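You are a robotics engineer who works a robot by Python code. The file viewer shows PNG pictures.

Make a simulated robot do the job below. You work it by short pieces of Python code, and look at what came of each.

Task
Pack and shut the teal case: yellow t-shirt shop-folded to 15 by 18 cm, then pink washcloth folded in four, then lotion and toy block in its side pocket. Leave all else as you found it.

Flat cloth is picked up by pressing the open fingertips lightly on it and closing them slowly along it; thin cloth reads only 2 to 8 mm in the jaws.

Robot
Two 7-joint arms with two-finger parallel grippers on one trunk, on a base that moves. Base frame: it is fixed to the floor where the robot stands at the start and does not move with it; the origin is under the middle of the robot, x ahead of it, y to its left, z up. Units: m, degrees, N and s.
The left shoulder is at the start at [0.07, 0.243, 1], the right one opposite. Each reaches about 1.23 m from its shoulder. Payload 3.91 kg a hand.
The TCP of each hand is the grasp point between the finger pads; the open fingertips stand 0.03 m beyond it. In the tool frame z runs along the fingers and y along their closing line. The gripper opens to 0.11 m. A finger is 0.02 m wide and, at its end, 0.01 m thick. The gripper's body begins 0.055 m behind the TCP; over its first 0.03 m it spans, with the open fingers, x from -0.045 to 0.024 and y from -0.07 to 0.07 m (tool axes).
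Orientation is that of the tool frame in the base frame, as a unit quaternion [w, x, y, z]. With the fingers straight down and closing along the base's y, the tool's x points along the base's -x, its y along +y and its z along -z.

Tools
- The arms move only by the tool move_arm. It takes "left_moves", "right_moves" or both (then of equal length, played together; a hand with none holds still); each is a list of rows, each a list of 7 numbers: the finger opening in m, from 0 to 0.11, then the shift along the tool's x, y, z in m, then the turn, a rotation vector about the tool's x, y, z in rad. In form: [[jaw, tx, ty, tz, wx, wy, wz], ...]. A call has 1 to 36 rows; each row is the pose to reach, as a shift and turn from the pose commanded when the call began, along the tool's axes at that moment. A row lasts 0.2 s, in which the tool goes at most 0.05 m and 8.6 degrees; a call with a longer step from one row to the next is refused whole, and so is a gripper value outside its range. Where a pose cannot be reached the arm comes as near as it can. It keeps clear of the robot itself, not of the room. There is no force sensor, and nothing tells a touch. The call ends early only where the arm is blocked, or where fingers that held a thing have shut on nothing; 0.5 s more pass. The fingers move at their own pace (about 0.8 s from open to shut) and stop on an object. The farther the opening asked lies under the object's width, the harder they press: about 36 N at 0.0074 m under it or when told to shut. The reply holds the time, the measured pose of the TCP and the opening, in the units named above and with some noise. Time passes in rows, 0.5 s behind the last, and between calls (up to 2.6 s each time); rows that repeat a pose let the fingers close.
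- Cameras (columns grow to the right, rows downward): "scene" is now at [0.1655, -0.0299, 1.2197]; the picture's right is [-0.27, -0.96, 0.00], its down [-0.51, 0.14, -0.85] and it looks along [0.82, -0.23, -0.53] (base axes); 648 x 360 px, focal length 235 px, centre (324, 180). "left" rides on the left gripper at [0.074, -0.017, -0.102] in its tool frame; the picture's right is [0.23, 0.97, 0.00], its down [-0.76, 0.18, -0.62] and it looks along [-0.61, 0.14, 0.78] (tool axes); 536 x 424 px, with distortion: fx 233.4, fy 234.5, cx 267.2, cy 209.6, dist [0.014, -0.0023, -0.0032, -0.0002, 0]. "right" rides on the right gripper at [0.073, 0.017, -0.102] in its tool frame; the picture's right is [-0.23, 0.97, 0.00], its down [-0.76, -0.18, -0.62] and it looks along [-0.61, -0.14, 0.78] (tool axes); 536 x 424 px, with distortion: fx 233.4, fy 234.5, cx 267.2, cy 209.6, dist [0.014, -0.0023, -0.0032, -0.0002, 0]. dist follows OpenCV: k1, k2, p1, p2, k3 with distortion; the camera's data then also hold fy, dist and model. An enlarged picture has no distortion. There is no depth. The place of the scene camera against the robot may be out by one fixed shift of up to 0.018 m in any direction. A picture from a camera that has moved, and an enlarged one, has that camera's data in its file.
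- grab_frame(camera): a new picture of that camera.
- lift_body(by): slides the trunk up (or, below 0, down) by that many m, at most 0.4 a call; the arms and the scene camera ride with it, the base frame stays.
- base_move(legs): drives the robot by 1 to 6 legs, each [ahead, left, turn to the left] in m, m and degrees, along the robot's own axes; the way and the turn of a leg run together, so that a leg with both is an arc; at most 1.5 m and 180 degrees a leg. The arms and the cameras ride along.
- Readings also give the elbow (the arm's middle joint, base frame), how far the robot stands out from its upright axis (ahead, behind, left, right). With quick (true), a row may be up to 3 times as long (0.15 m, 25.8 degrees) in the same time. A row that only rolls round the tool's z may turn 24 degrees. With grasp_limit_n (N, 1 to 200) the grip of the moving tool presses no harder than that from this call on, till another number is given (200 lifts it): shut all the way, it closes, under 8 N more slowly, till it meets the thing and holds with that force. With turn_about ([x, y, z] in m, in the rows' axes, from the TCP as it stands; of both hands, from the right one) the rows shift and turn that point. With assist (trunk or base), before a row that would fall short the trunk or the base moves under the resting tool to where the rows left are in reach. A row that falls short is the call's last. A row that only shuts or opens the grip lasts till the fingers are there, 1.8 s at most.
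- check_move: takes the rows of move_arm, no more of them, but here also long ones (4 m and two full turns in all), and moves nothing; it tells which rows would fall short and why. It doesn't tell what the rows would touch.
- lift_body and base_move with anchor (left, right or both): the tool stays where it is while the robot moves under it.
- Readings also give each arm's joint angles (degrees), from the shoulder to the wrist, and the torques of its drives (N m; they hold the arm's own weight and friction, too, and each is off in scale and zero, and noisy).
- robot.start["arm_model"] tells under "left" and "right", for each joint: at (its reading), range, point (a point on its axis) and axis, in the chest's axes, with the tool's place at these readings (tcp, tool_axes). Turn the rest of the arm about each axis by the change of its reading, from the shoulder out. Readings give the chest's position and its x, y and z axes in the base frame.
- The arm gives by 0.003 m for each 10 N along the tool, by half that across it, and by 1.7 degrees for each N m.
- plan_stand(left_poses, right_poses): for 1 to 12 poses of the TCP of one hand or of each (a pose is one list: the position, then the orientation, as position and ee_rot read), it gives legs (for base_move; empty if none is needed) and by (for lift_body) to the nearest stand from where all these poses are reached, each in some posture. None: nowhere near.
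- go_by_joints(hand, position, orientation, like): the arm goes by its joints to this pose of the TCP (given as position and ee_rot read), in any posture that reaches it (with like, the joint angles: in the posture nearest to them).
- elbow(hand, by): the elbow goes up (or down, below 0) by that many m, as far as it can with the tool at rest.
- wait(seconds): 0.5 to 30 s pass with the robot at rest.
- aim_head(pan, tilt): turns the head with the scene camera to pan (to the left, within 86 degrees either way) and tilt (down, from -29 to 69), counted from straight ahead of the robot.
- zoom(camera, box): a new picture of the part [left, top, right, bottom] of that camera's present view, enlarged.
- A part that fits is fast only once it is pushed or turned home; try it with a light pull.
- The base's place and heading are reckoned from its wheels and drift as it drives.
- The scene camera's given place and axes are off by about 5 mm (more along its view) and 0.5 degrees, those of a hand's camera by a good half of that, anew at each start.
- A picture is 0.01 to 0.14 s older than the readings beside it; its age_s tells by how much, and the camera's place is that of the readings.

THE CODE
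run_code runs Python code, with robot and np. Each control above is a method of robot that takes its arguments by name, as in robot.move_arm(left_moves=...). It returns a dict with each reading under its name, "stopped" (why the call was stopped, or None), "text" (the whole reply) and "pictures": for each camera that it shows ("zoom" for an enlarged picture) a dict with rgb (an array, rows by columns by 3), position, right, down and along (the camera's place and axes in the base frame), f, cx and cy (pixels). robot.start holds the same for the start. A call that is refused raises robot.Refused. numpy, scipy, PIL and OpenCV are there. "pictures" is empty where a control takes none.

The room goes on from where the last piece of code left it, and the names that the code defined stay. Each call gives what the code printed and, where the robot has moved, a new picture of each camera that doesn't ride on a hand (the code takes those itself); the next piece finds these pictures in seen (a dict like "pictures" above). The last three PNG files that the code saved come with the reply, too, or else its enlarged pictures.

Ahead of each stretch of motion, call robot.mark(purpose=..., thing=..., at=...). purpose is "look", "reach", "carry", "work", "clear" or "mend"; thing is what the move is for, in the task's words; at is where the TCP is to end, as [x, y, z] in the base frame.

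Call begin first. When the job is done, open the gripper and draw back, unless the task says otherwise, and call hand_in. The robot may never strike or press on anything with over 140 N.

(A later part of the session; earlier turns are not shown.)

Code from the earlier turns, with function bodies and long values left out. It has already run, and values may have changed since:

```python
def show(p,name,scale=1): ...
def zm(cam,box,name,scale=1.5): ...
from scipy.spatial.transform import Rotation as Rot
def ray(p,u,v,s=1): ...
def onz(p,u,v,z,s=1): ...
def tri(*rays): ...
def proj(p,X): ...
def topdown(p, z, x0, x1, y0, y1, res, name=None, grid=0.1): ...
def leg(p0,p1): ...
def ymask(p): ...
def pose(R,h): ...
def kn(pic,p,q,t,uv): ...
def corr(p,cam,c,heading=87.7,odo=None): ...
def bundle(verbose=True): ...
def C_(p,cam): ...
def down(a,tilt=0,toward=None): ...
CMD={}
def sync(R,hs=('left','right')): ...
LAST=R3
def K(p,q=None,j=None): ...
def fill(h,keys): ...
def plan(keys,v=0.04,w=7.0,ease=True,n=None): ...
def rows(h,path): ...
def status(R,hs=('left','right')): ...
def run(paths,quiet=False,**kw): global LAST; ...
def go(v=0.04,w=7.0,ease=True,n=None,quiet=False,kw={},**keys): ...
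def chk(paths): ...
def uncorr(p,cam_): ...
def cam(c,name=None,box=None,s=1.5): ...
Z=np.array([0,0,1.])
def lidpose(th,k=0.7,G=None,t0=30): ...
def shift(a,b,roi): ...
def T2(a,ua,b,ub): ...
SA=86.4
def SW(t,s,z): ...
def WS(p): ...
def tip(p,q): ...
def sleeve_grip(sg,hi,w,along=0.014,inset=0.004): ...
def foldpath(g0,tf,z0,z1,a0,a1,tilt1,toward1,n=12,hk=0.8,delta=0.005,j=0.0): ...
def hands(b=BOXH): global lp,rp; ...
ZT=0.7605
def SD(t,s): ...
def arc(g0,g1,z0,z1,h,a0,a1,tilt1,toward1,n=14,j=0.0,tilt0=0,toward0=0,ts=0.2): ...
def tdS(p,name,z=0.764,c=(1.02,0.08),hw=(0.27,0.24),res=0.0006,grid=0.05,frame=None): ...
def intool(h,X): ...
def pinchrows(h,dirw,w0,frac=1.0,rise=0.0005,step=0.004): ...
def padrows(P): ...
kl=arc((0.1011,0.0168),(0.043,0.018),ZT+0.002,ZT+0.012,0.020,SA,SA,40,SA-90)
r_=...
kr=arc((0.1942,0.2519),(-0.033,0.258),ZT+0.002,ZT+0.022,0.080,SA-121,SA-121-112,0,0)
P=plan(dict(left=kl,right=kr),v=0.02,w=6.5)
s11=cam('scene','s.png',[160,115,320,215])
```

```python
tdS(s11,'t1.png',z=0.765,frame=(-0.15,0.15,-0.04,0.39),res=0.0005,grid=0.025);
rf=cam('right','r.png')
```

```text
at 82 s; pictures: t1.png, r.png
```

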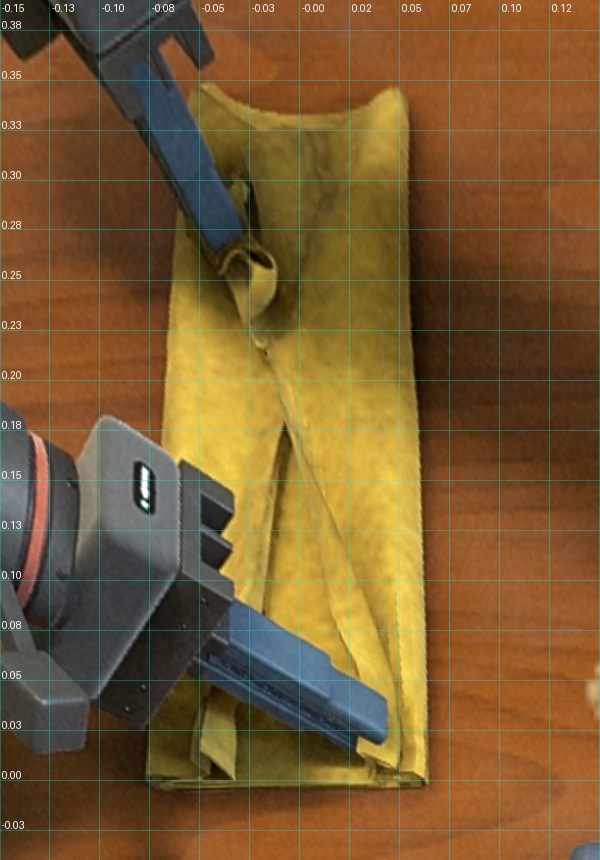

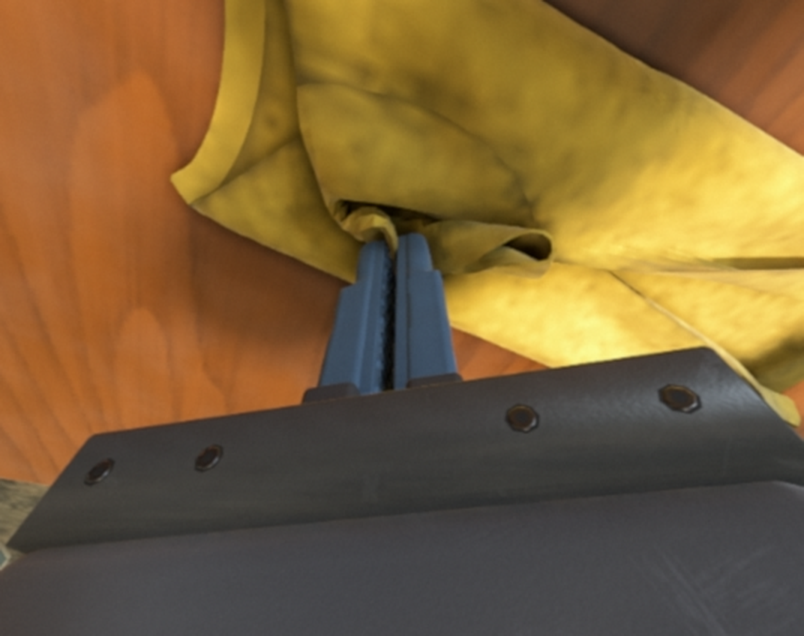

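```python
def FK(t,s,h,q,j=0.0): return K(tip(SW(t,s,ZT+h),q),q,j)
robot.mark(purpose='mend',thing='yellow t-shirt',at=SW(0.10,0.255,ZT+0.125).tolist())
kr=[FK(0.015,0.257,0.08,down(SA-210)),FK(0.06,0.256,0.122,down(SA-190)),FK(0.105,0.255,0.093,down(SA-175))]
kl=[FK(0.055,0.018,0.022,down(SA,30,SA-90)),FK(0.072,0.0175,0.028,down(SA,18,SA-90)),FK(0.092,0.017,0.016,down(SA,8,SA-90))]
R=go(left=kl,right=kr,v=0.02,w=6.5)
s12=cam('scene','s.png',[160,115,320,215])
lf=cam('left','l.png');rf=cam('right','r.png')
```

```text
left [ 1.098  -0.0933  0.8063] err [-0.7  0.4  0.1] ang 0.42 jaw 0.003 J [78.5, 58.2, -100.2, 121.8, 77.2, -68.9, 63.4] T [28.11, -0.61, 10.64, 0.44, 0.36, -0.35, 0.51] elb [0.639, -0.314, 1.129]
right [1.1306 0.1432 0.8838] err [-0.2  0.5  0.3] ang 0.37 jaw 0.0035 J [96.2, 0.0, -113.8, 68.7, -74.9, 70.0, 61.4] T [50.18, -0.16, 15.84, 0.53, -0.22, 0.37, 0.18] elb [1.539, -0.117, 1.242]
at 85 s; pictures: scene, s.png, l.png, r.png
```

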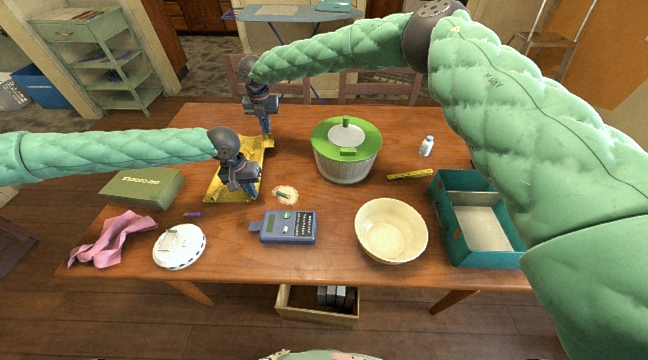

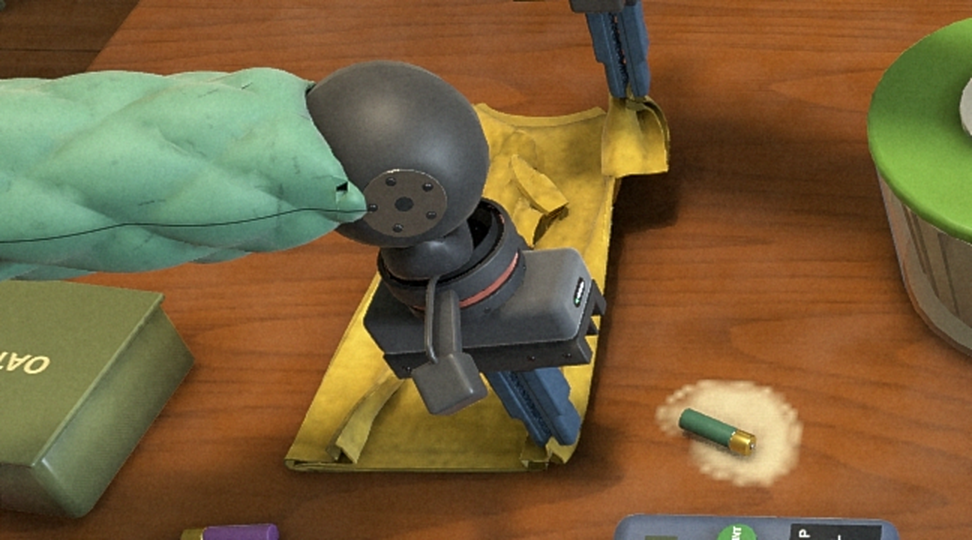

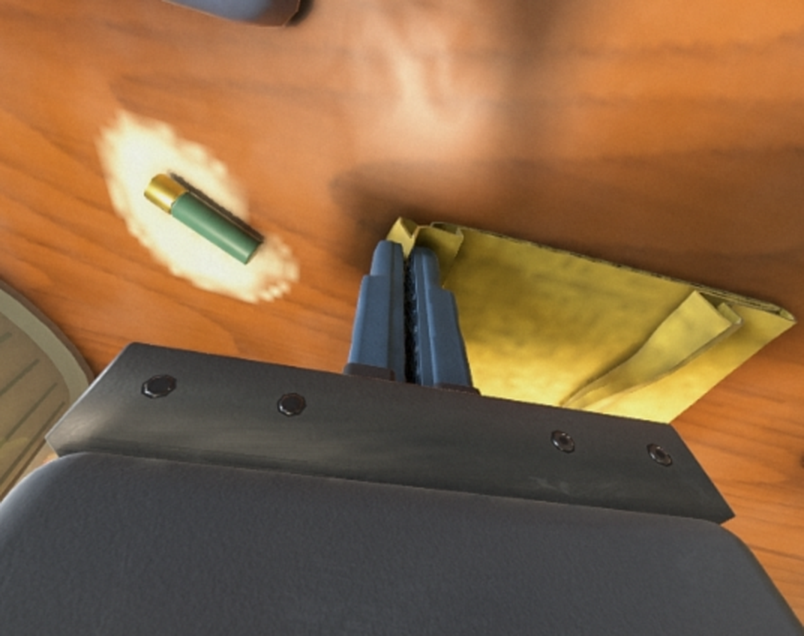

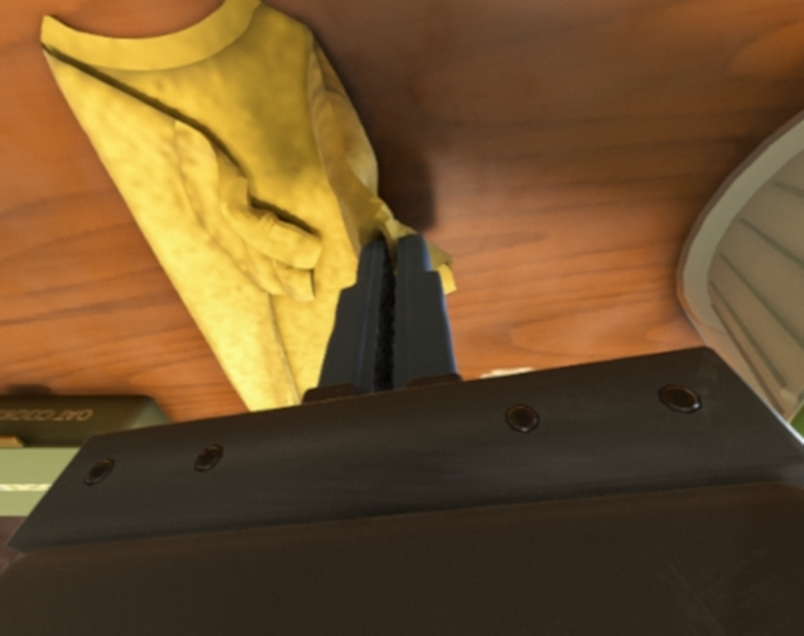

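```python
print([WS(onz(rf,*uv,0.765,1.5)) for uv in ((312,38),(318,140),(42,18))],WS(onz(s12,610,240,0.768,1.5)),WS(onz(s12,287,461,0.764,1.5)))
robot.mark(purpose='work',thing='yellow t-shirt',at=SW(-0.024,0.258,ZT+0.05).tolist())
kr=[FK(0.075,0.255,0.083,down(SA-185)),FK(0.03,0.256,0.050,down(SA-198)),FK(-0.022,0.258,0.020,down(SA-210))]
kl=[FK(0.080,0.017,0.017,down(SA,15,SA-90)),FK(0.066,0.0175,0.016,down(SA,28,SA-90)),FK(0.050,0.018,0.011,down(SA,40,SA-90))]
R=go(left=kl,right=kr,v=0.016,w=6.5)
s13=cam('scene','s.png',[160,115,320,215])
tdS(s13,'t1.png',z=0.765,frame=(-0.15,0.15,-0.04,0.39),res=0.0005,grid=0.025);
rf=cam('right','r.png')
```

```text
[array([0.0741, 0.3265]), array([0.0642, 0.2838]), array([-0.0465,  0.3494])] [0.086  0.1942] [-0.0743  0.0022]
left [ 1.0414 -0.0884  0.7946] err [-0.4  0.8  0.1] ang 0.53 jaw 0.0027 J [67.8, 69.8, -93.1, 115.4, 108.6, -46.2, 27.0] T [21.96, 5.48, 9.63, 1.06, 0.27, -0.29, 0.57] elb [0.581, -0.415, 1.114]
right [1.0041 0.154  0.8105] err [-0.1  0.3  0. ] ang 0.24 jaw 0.0035 J [88.2, -15.9, -116.1, 46.3, -73.0, 69.8, 91.0] T [48.56, -3.12, 12.34, 0.68, -0.2, 0.14, 0.23] elb [1.391, -0.1399, 1.167]
at 88 s; pictures: scene, s.png, t1.png, r.png
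```

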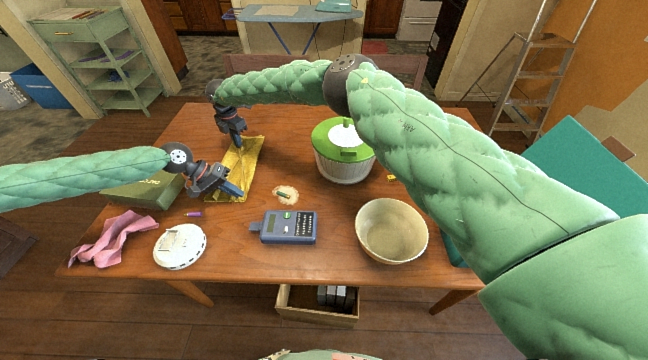

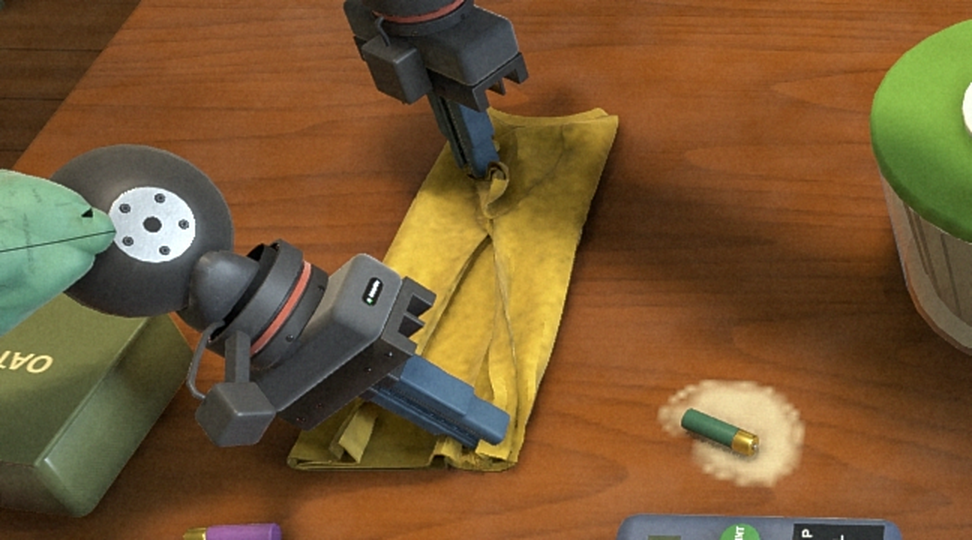

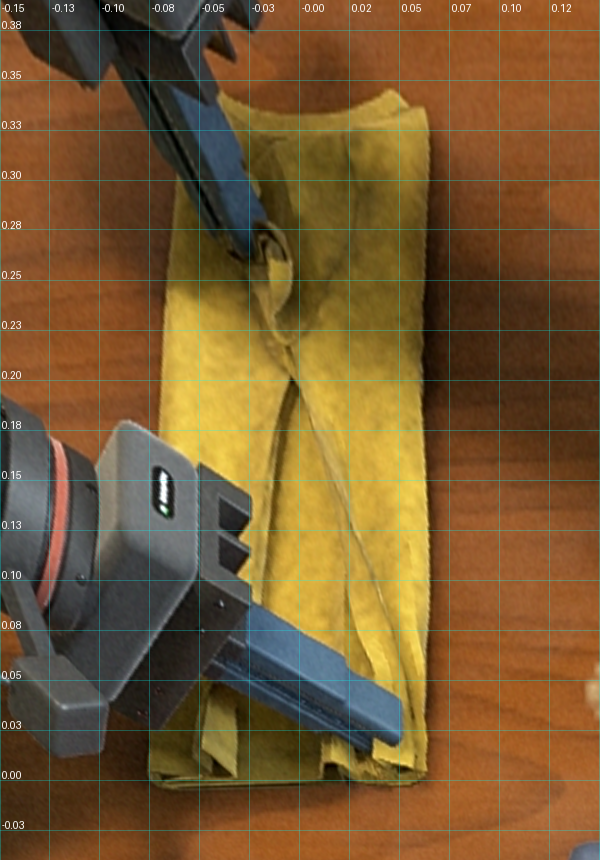

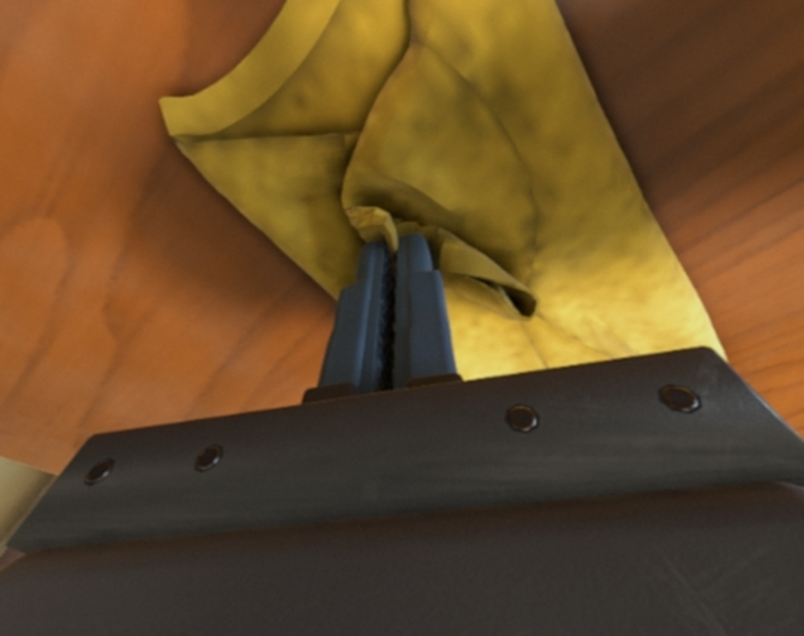

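```python
lp=cam('left','lz.png',[200,110,400,268],1.6)
s14=cam('scene','s.png',[200,170,265,207])
s15=cam('scene','s2.png',[215,128,280,165])
```

```text
at 88 s; pictures: lz.png, s.png, s2.png
```

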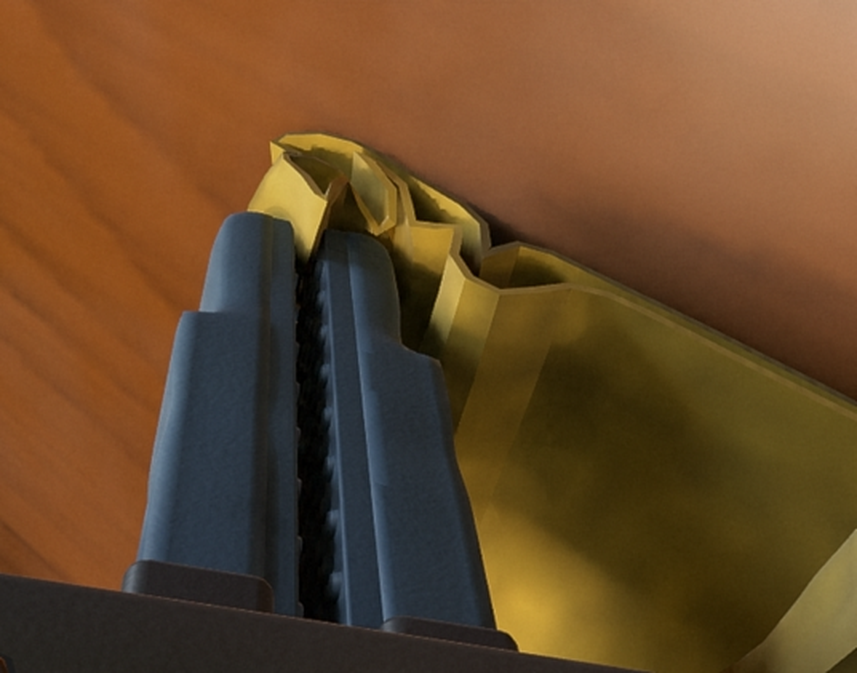

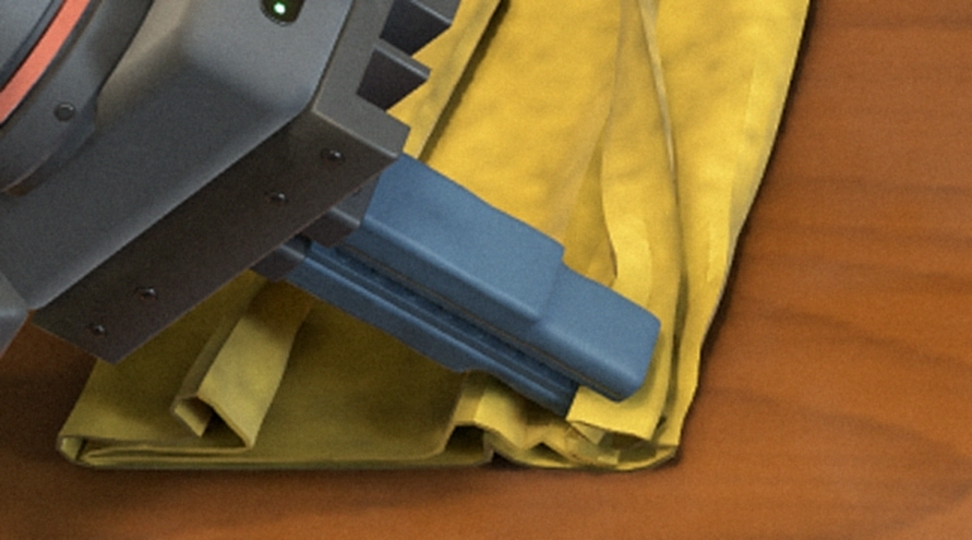

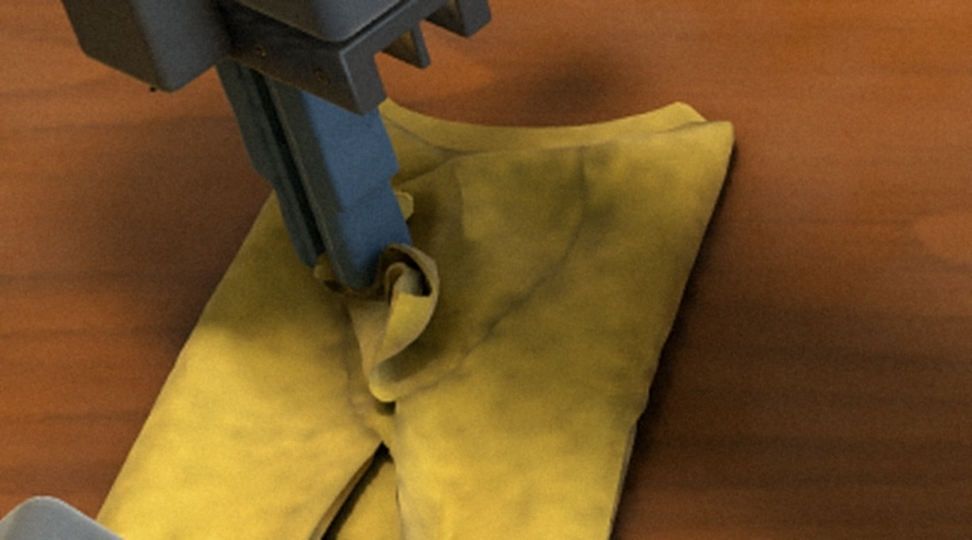

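```python
robot.mark(purpose='mend',thing='yellow t-shirt',at=SW(0.207,0.252,ZT+0.04).tolist())
kr=[FK(0.03,0.257,0.07,down(SA-190)),FK(0.10,0.255,0.085,down(SA-160)),FK(0.165,0.253,0.042,down(SA-130)),FK(0.207,0.252,0.010,down(SA-121))]
kl=[FK(0.060,0.018,0.026,down(SA,28,SA-90)),FK(0.080,0.0175,0.028,down(SA,12,SA-90)),FK(0.098,0.017,0.018,down(SA,0)),FK(0.114,0.017,0.007,down(SA,0))]
R=go(left=kl,right=kr,v=0.022,w=7)
s16=cam('scene','s.png',[160,115,320,215])
lf=cam('left','l.png');rf=cam('right','r.png')
```

```text
left [ 1.1248 -0.0947  0.7979] err [-0.   0.7  0.4] ang 0.28 jaw 0.0027 J [80.1, 52.6, -102.9, 121.6, 72.9, -75.5, 70.6] T [29.34, -0.92, 10.88, 1.17, 0.06, -0.24, 0.45] elb [0.674, -0.273, 1.129]
right [1.2318 0.1339 0.8005] err [-0.6  0.6  0. ] ang 0.17 jaw 0.0032 J [91.2, 9.2, -114.8, 75.9, -82.8, 66.4, 7.5] T [50.28, -1.27, 16.02, 3.18, -0.34, 0.36, 0.26] elb [1.626, -0.12, 1.194]
at 91 s; pictures: scene, s.png, l.png, r.png
```

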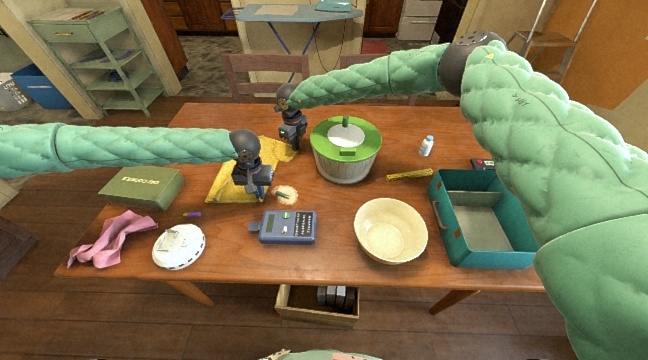

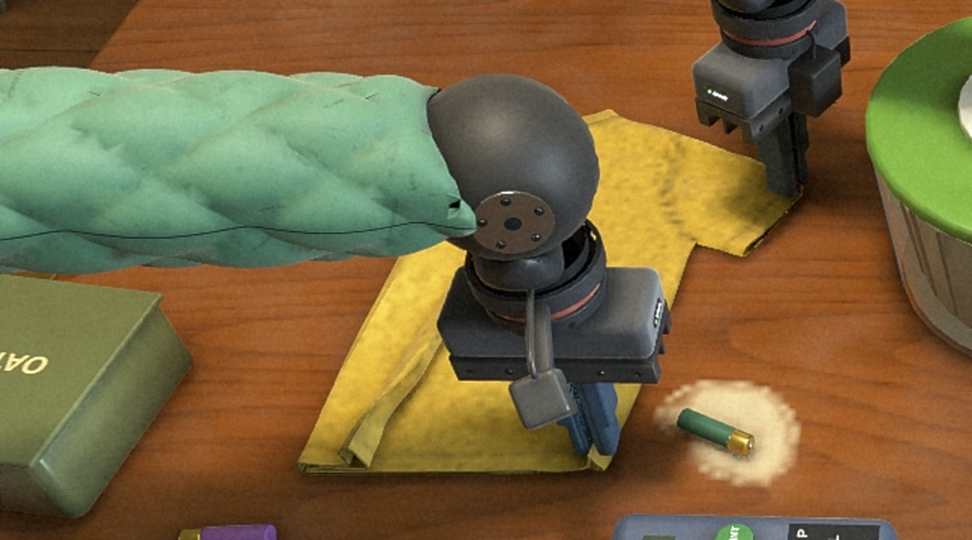

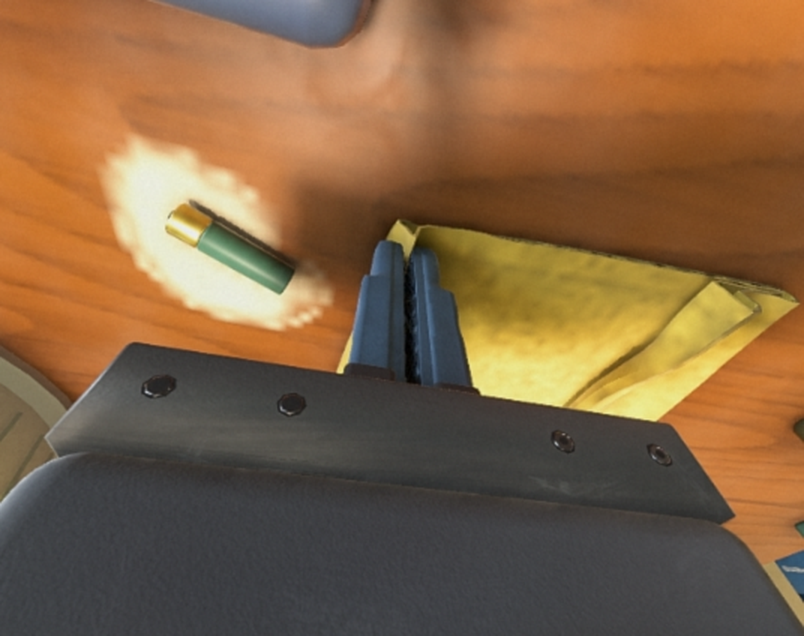

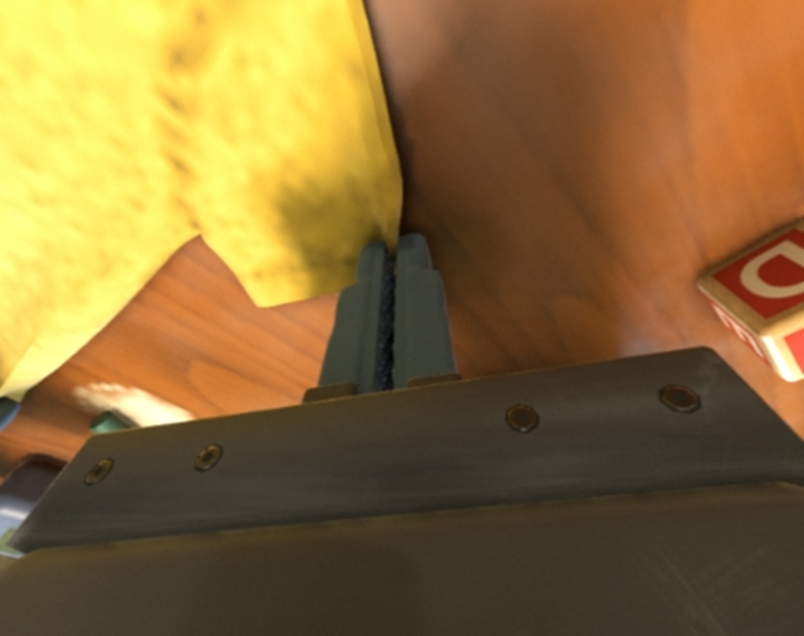

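```python
print(WS(onz(s16,298,466,0.764,1.5)),WS(onz(s16,398,258,0.764,1.5)),WS(onz(s16,609,110,0.764,1.5)),WS(onz(s16,696,244,0.764,1.5)))
robot.mark(purpose='work',thing='yellow t-shirt',at=SW(-0.01,0.258,ZT+0.05).tolist())
kr=[FK(0.172,0.253,0.040,down(SA-135)),FK(0.122,0.254,0.062,down(SA-160)),FK(0.072,0.255,0.058,down(SA-182)),FK(0.027,0.256,0.042,down(SA-200)),FK(0.002,0.257,0.028,down(SA-210))]
kl=[FK(0.110,0.017,0.016,down(SA,0)),FK(0.099,0.017,0.023,down(SA,6,SA-90)),FK(0.086,0.017,0.024,down(SA,15,SA-90)),FK(0.074,0.017,0.020,down(SA,24,SA-90)),FK(0.066,0.017,0.016,down(SA,30,SA-90))]
R=go(left=kl,right=kr,v=0.018,w=6.5)
s13=cam('scene','s.png',[160,115,320,215])
tdS(s13,'t1.png',z=0.765,frame=(-0.15,0.15,-0.04,0.39),res=0.0005,grid=0.025);
lp=cam('left','lz.png',[200,110,400,268],1.6)
```

```text
[-0.0654 -0.0013] [-0.0585  0.1766] [0.0568 0.3426] [0.1467 0.1955]
left [ 1.0623 -0.091   0.8026] err [0.3 0.4 0.1] ang 0.33 jaw 0.0027 J [71.9, 67.1, -95.3, 118.7, 94.5, -51.5, 42.6] T [24.13, 3.17, 10.97, 1.93, 0.32, 0.02, 0.62] elb [0.593, -0.389, 1.12]
right [1.0279 0.1519 0.8189] err [-0.2  0.7  0.4] ang 0.26 jaw 0.0032 J [89.6, -12.7, -115.6, 51.3, -73.7, 69.5, 92.6] T [49.06, -3.58, 13.04, 0.86, -0.28, 0.32, 0.27] elb [1.421, -0.131, 1.18]
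at 96 s; pictures: scene, s.png, t1.png, lz.png
```

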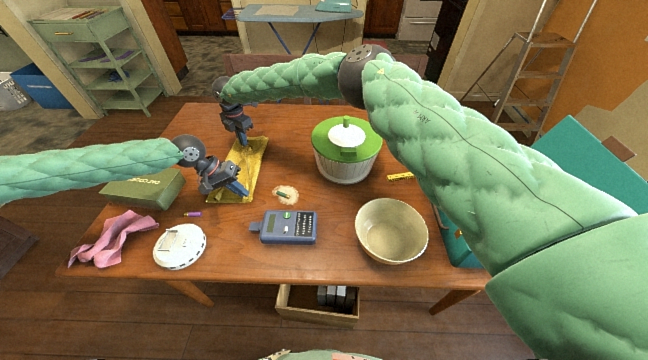

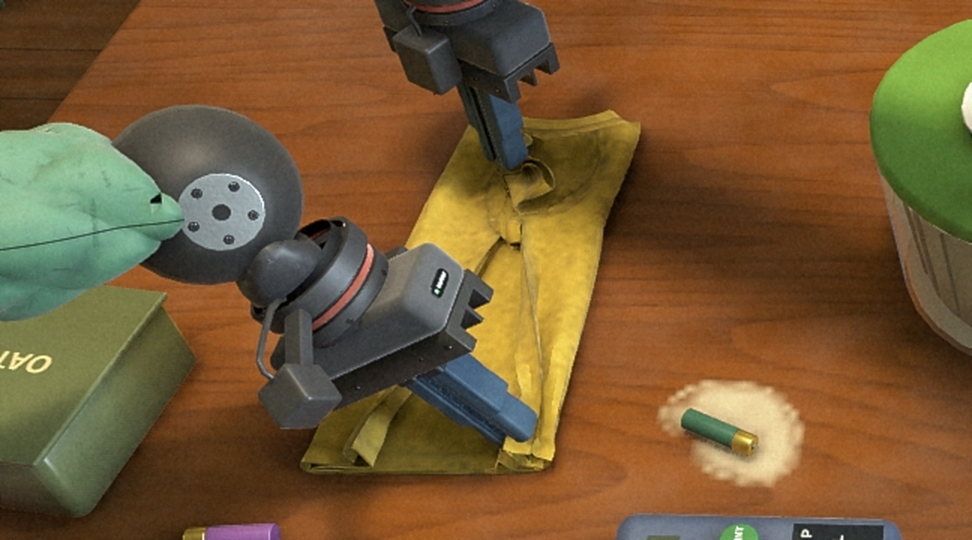

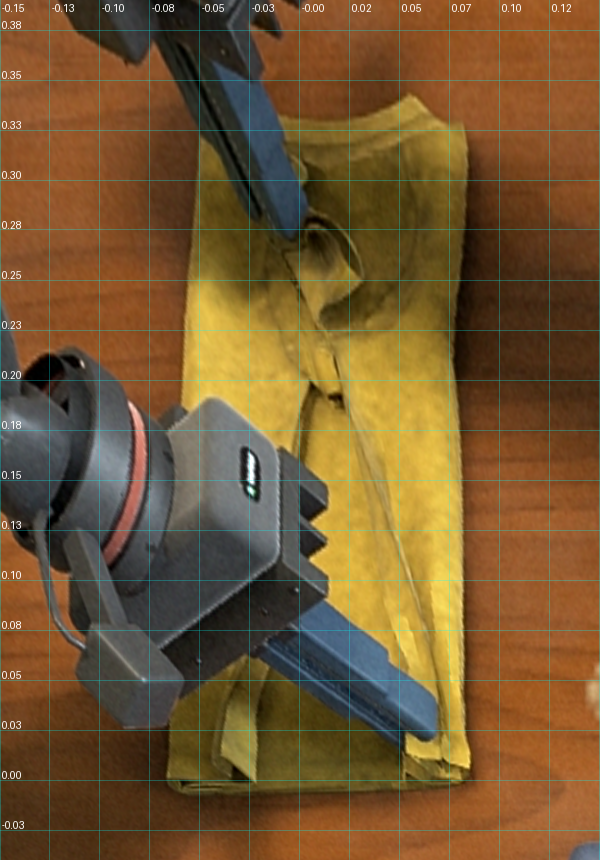

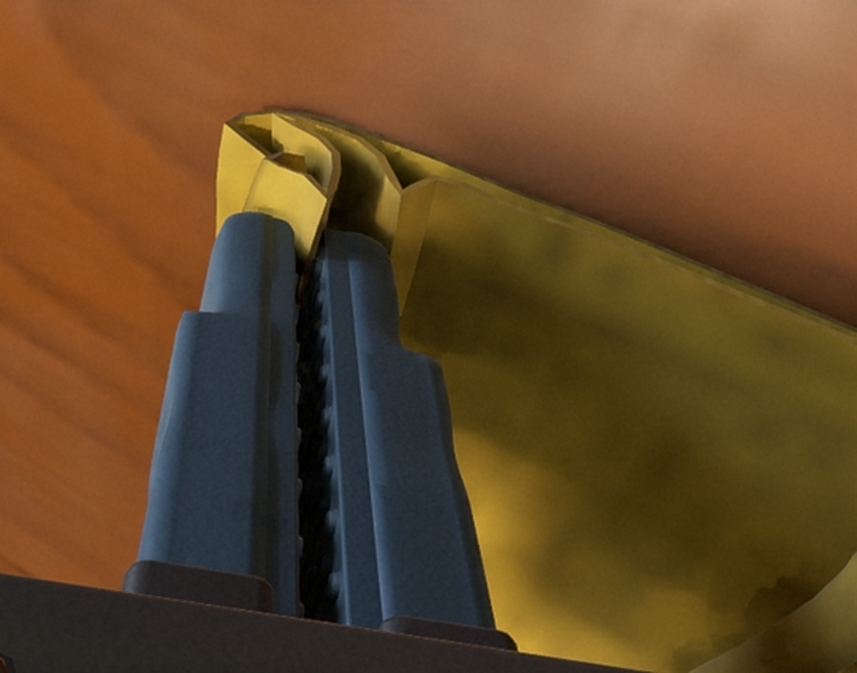

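```python
qa=down(SA,40,SA-90);qb=down(SA-216)
go(left=[FK(0.059,0.017,0.016,qa)],right=[FK(-0.014,0.258,0.021,qb)],n=3,quiet=True)
robot.mark(purpose='clear',thing='yellow t-shirt',at=(CMD['left'][0]+[-0.03,0,0.08]).tolist())
pa=CMD['left'][0];pb=CMD['right'][0]
ya=qa.apply([0,-1,0]);za_=qa.apply([0,0,1]);yb=qb.apply([0,1,0]);print(ya,yb)
rel=dict(left=[(pa+ya*0.006,qa,0.014),(pa+ya*0.016,qa,0.032),(pa+ya*0.022,qa,0.046),(pa+ya*0.023,qa,0.046),(pa+ya*0.023-za_*0.012,qa,0.046),(pa+ya*0.023-za_*0.035,qa,0.046),(pa+ya*0.025-za_*0.06+Z*0.02,qa,0.046)],
 right=[(pb+yb*0.003,qb,0.014),(pb+yb*0.008+Z*0.002,qb,0.032),(pb+yb*0.012+Z*0.004,qb,0.046),(pb+yb*0.012+Z*0.006,qb,0.046),(pb+yb*0.010+Z*0.018,qb,0.046),(pb+yb*0.008+Z*0.04,qb,0.046),(pb+yb*0.008+Z*0.07+[0.01,-0.01,0],qb,0.046)])
R=run(rel)
s14=cam('scene','s.png',[160,115,320,215])
tdS(s14,'t1.png',z=0.765,frame=(-0.15,0.15,-0.04,0.39),res=0.0005,grid=0.025);
lp=cam('left','lz.png',[140,40,400,246],1.6)
```

```text
[ 0.7645 -0.0481  0.6428] [ 0.7705 -0.6374  0.    ]
left [ 1.0314 -0.09    0.8812] err [ 0.1 -0.5 -0.3] ang 0.28 jaw 0.0464 J [74.1, 73.4, -91.0, 119.5, 111.4, -52.0, 30.9] T [21.67, 2.91, 12.02, -0.42, 0.72, 0.07, 0.56] elb [0.567, -0.437, 1.145]
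right [1.0285 0.1377 0.8822] err [ 0.1 -0.4  0.7] ang 0.38 jaw 0.0456 J [95.2, -10.8, -115.0, 57.4, -71.0, 71.2, 101.3] T [48.76, -0.43, 13.82, -0.25, -0.21, 0.39, 0.21] elb [1.437, -0.128, 1.23]
at 102 s; pictures: scene, s.png, t1.png, lz.png
```

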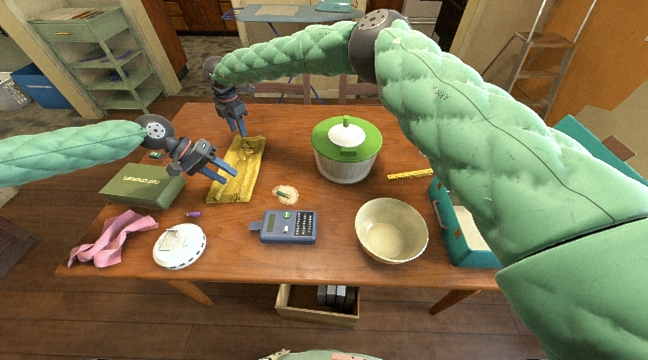

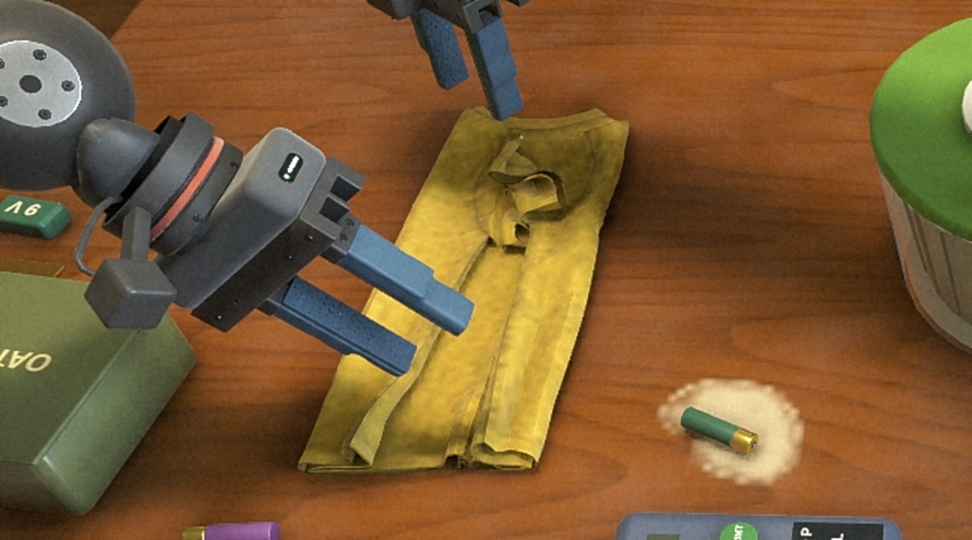

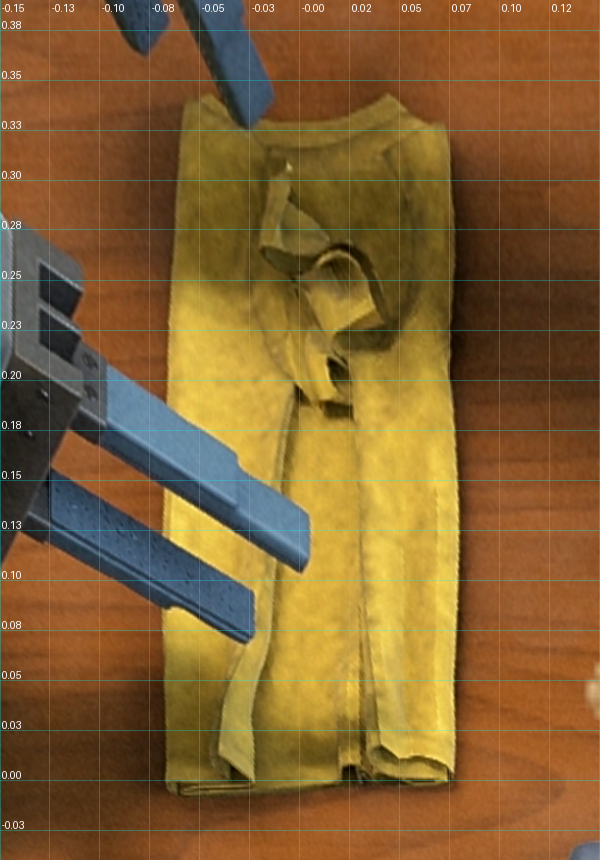

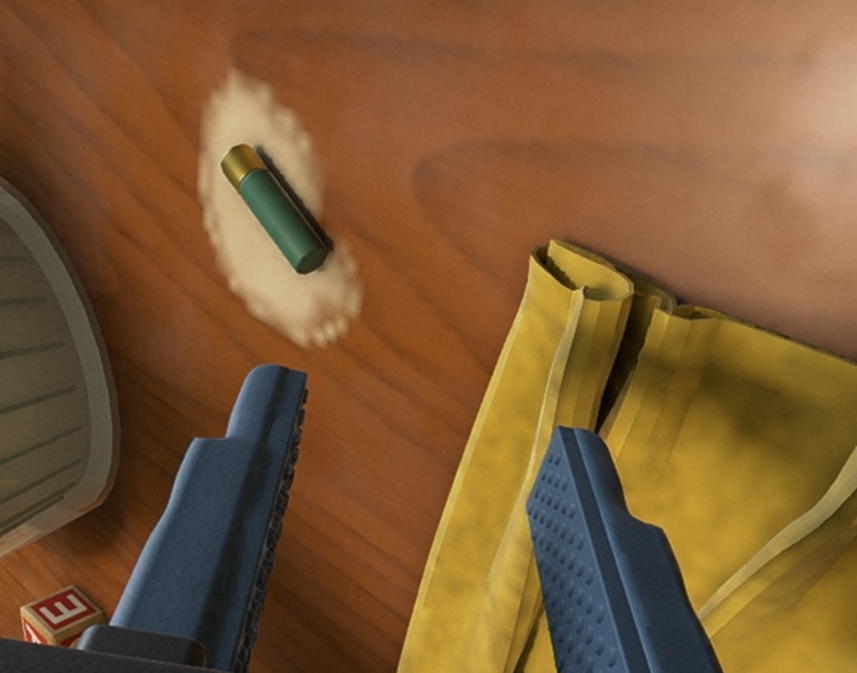

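```python
rp=cam('right','rz.png',[130,20,430,257],1.7)
s15=cam('scene','s2.png',[218,130,278,170])
print(LAST['right_position'])
```

```text
[1.0285, 0.1377, 0.8822]
at 102 s; pictures: rz.png, s2.png
```

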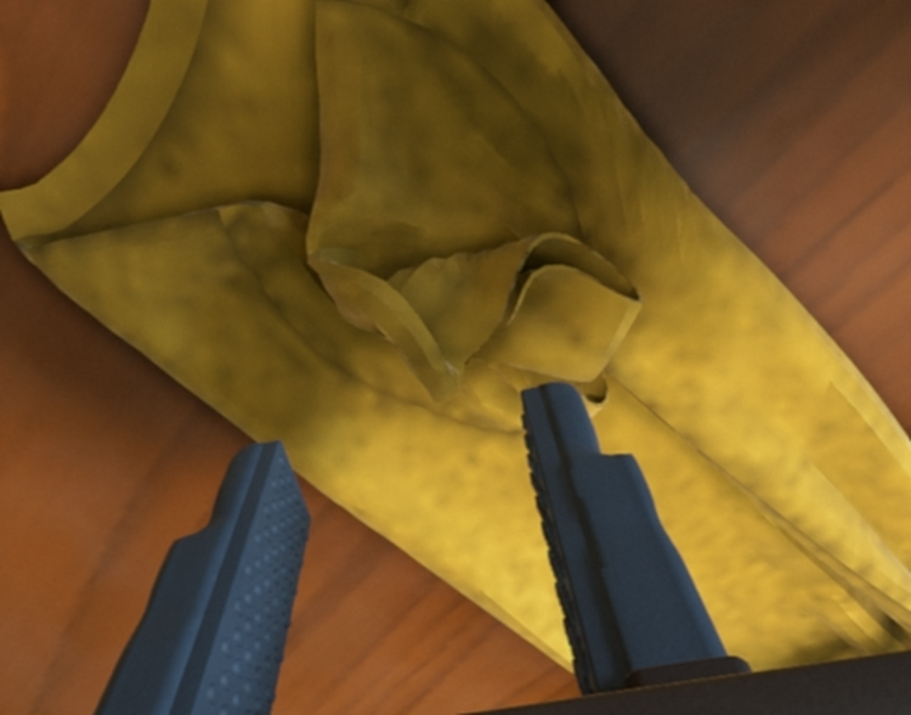

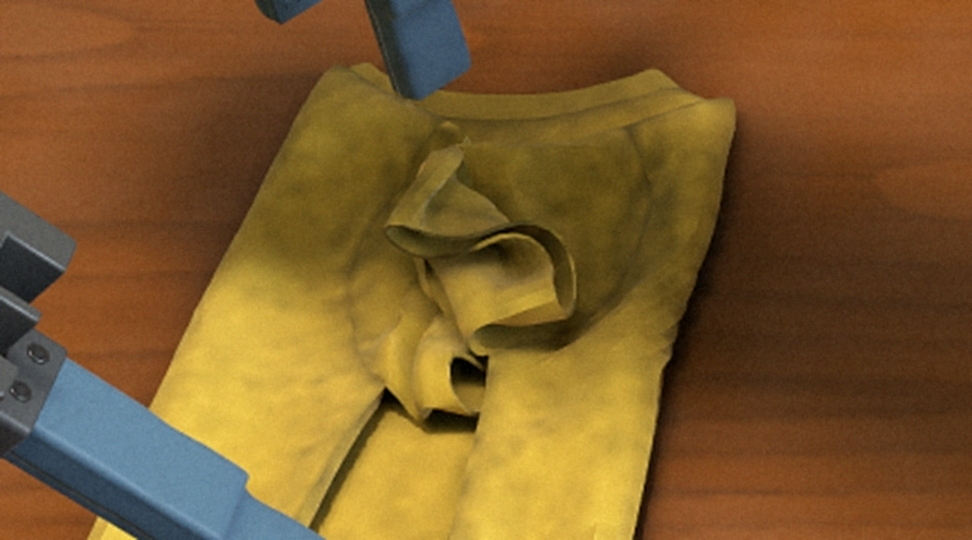

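```python
for n,a,b in (('A',(573,313),(640,300)),('B',(530,227),(555,235)),('C',(388,230),(450,398)),('D',(465,142),(308,258)),('E',(478,348),(605,372)),('colL',(365,64),(0,193))):
    X,e=T2(s15,a,rp,b);print(n,WS(X),round(X[2]-ZT,4),e)
```

```text
A [0.0523 0.2046] 0.0276 [0.0022, 0.0022]
B [0.0424 0.2331] 0.0345 [0.0044, 0.0044]
C [0.0006 0.2261] 0.038 [0.0003, 0.0003]
D [0.0051 0.2757] 0.0293 [0.0027, 0.0027]
E [0.0306 0.1935] 0.0242 [0.0006, 0.0006]
colL [-0.047   0.3454] 0.0014 [0.0, 0.0]
at 102 s; pictures: none, as the robot has not moved
```

```python
robot.mark(purpose='mend',thing='yellow t-shirt',at=SW(0.002,0.238,ZT+0.055).tolist())
qm=down(SA-182)
qHL=down(SA-90,12,SA-90);qHR=down(SA+90-360,12,SA+90)
R=go(right=[FK(0.002,0.238,0.06,qm,0.034),FK(0.002,0.238,0.025,qm,0.034)],left=[FK(-0.02,0.0,0.09,down(SA-30,25,SA-90),0.04),FK(-0.05,0.005,0.08,down(SA-55,15,SA-90),0.034)],v=[0.025,0.012])
rp=cam('right','rz.png',[170,90,370,248],1.6)
s15=cam('scene','s2.png',[218,130,278,170])
```

```text
right [1.0263 0.1326 0.8152] err [-0.6  0.4 -0.3] ang 0.16 jaw 0.0346 J [89.8, -11.5, -114.9, 55.5, -75.9, 69.3, 68.0] T [49.17, -1.87, 13.88, 1.49, -0.3, 0.29, 0.27] elb [1.431, -0.129, 1.18]
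left [ 0.9525 -0.0965  0.8688] err [-0.2  0.1 -0.7] ang 0.41 jaw 0.0354 J [77.5, 75.2, -92.3, 121.4, 90.6, -68.7, -12.5] T [21.05, 2.19, 12.25, -0.21, 0.31, -0.19, 0.58] elb [0.561, -0.45, 1.159]
at 105 s; pictures: scene, rz.png, s2.png
```

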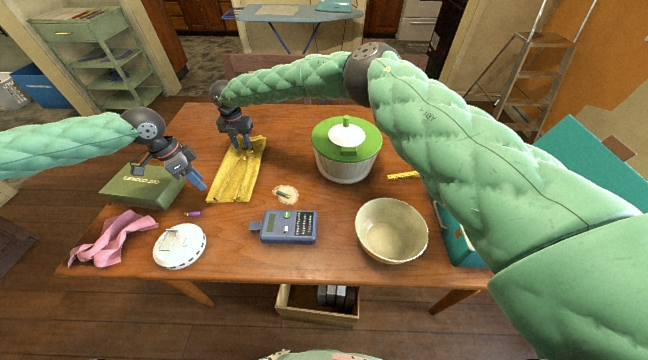

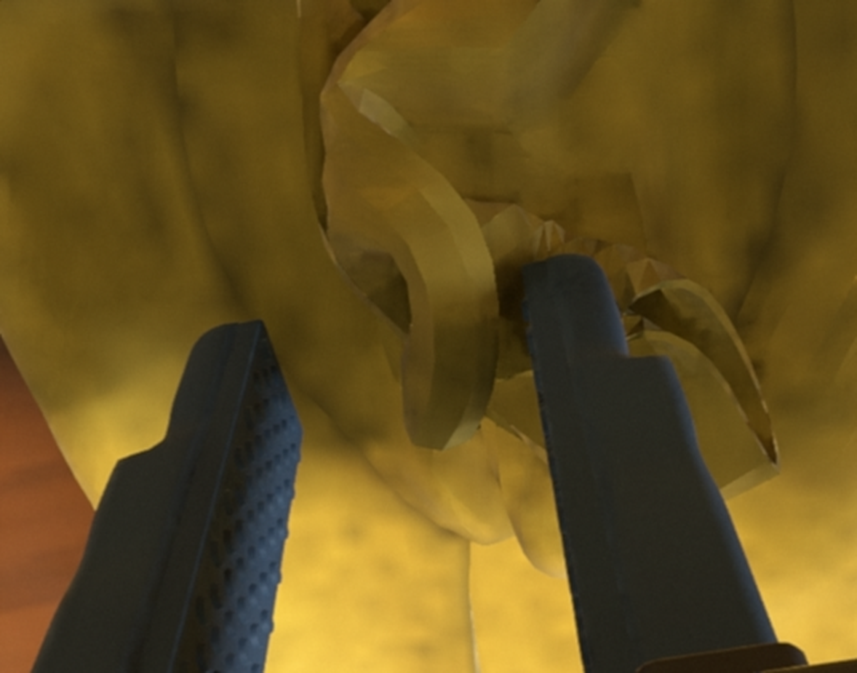

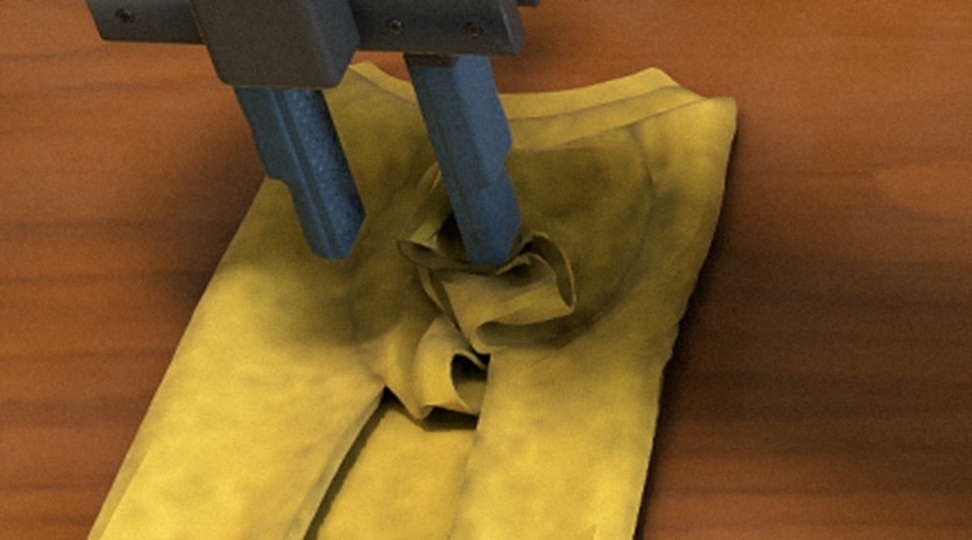

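```python
p,q,_=CMD['right']
R=run(dict(right=[(p,q,0.0)]),grasp_limit_n=20)
if R['right_opening']>0.001:
    R=go(right=[FK(-0.02,0.250,0.028,down(SA-205)),FK(-0.042,0.258,0.016,down(SA-228))],v=0.012)
rp=cam('right','rz.png',[130,20,430,257],1.7)
s15=cam('scene','s2.png',[218,130,278,170])
```

```text
right [1.0264 0.1328 0.8159] err [-0.5  0.6  0.4] ang 0.16 jaw 0.0024 J [89.8, -11.5, -114.8, 55.4, -75.9, 69.3, 67.9] T [48.46, -2.21, 13.87, 0.79, -0.26, 0.37, 0.21] elb [1.431, -0.129, 1.181]
right [0.9836 0.155  0.807 ] err [-0.7  0.1  0.5] ang 0.03 jaw 0.0024 J [87.2, -18.8, -116.3, 41.7, -72.6, 70.8, 107.7] T [47.44, -3.25, 11.51, -0.17, -0.25, 0.24, 0.28] elb [1.365, -0.15, 1.157]
at 110 s; pictures: scene, rz.png, s2.png
```

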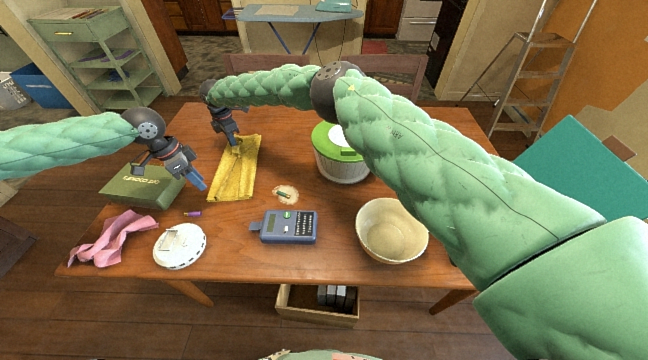

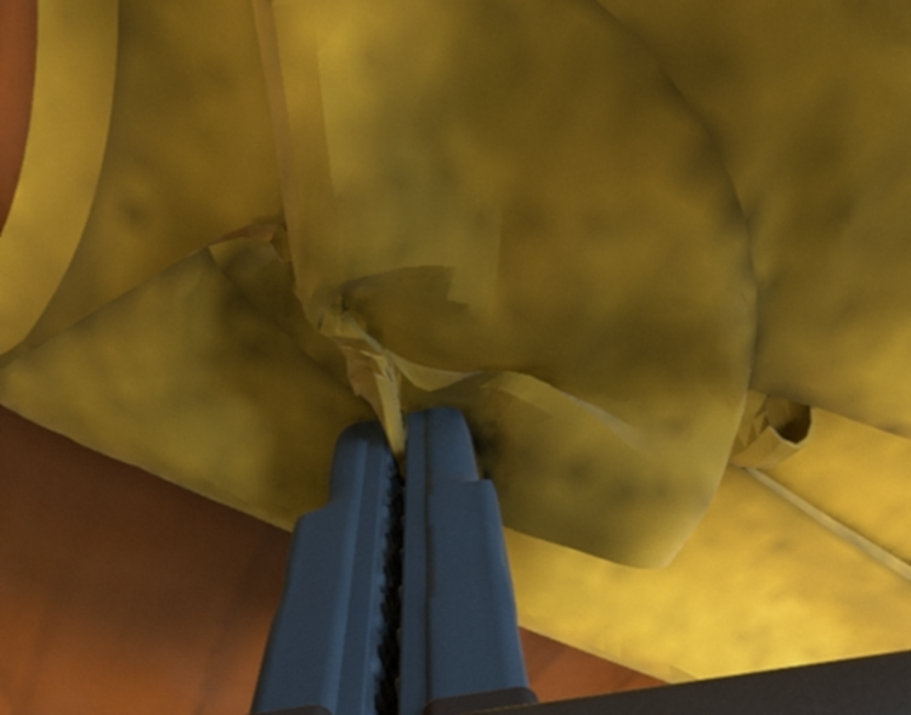

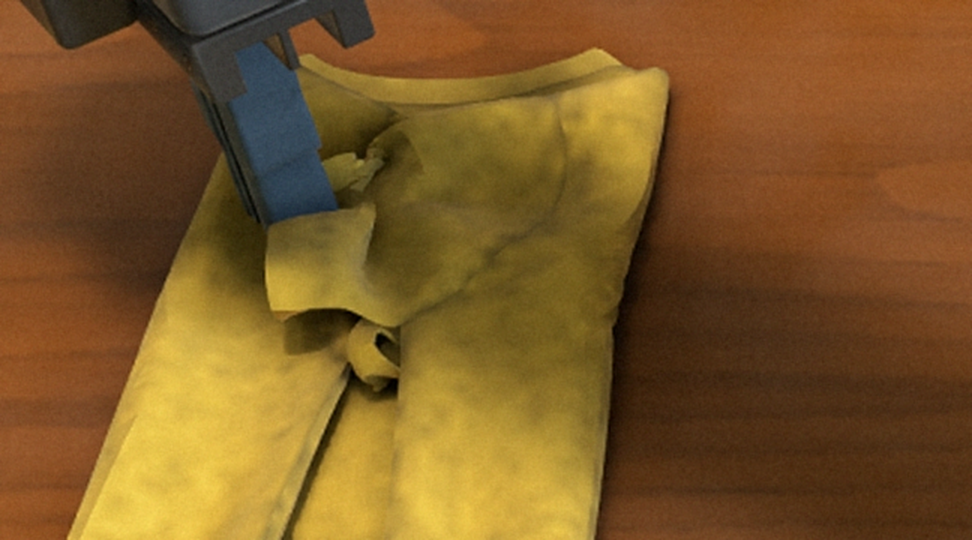

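```python
robot.mark(purpose='reach',thing='yellow t-shirt',at=SW(0.065,0.008,0.80).tolist())
pb,qb,_=CMD['right']
relr=[(pb+Z*0.002,qb,0.016),(pb+Z*0.005,qb,0.03),(pb+Z*0.018,qb,0.03),(pb+Z*0.045+[0.005,-0.005,0],qb,0.03)]
def lean(q,deg,toward):
    t=np.radians(toward);return Rot.from_rotvec(np.radians(deg)*np.array([np.sin(t),-np.cos(t),0]))*q
qHL=lean(down(SA-90-15),8,SA-90);qHR=lean(down(SA+90+22),8,SA+90)
save=dict(CMD);CMD['right']=relr[-1]
P2=plan(dict(right=[FK(0.03,0.17,0.11,down(SA-238),0.03),FK(0.072,0.04,0.085,qHR),FK(0.068,0.006,0.045,qHR)],left=[FK(-0.06,0.0,0.075,lean(down(SA-80),12,SA-90),0.03),FK(-0.06,0.003,0.06,qHL),FK(-0.056,0.005,0.045,qHL)]),v=[.04,.04,.025])
for h in P2:P2[h]=[(p,q,0.03) for p,q,j in P2[h]]
CMD.update(save)
PP=dict(right=relr+P2['right'],left=[CMD['left']]*4+P2['left'])
r_=chk(PP)
if 'every row' in r_['text']:
    R=run(PP);hands([150,60,390,250]);s14=cam('scene','s.png',[160,115,320,215])
```

```text
15 rows: every row is in reach
right [ 1.0819 -0.1035  0.8357] err [-0.5  0.2  0.5] ang 0.21 jaw 0.0305 J [102.6, -0.4, -121.4, 101.2, -84.1, 48.9, 166.2] T [41.69, 1.89, 16.02, 2.71, -0.21, 0.23, 0.24] elb [1.537, -0.124, 1.297]
left [ 0.9497 -0.0965  0.8344] err [-0.6 -0.1 -0.8] ang 0.39 jaw 0.0305 J [76.0, 73.0, -94.1, 121.1, 82.3, -71.0, -58.5] T [21.0, 2.45, 11.04, -0.15, 0.09, -0.09, 0.55] elb [0.568, -0.433, 1.149]
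at 114 s; pictures: scene, lz.png, rz.png, s.png
```

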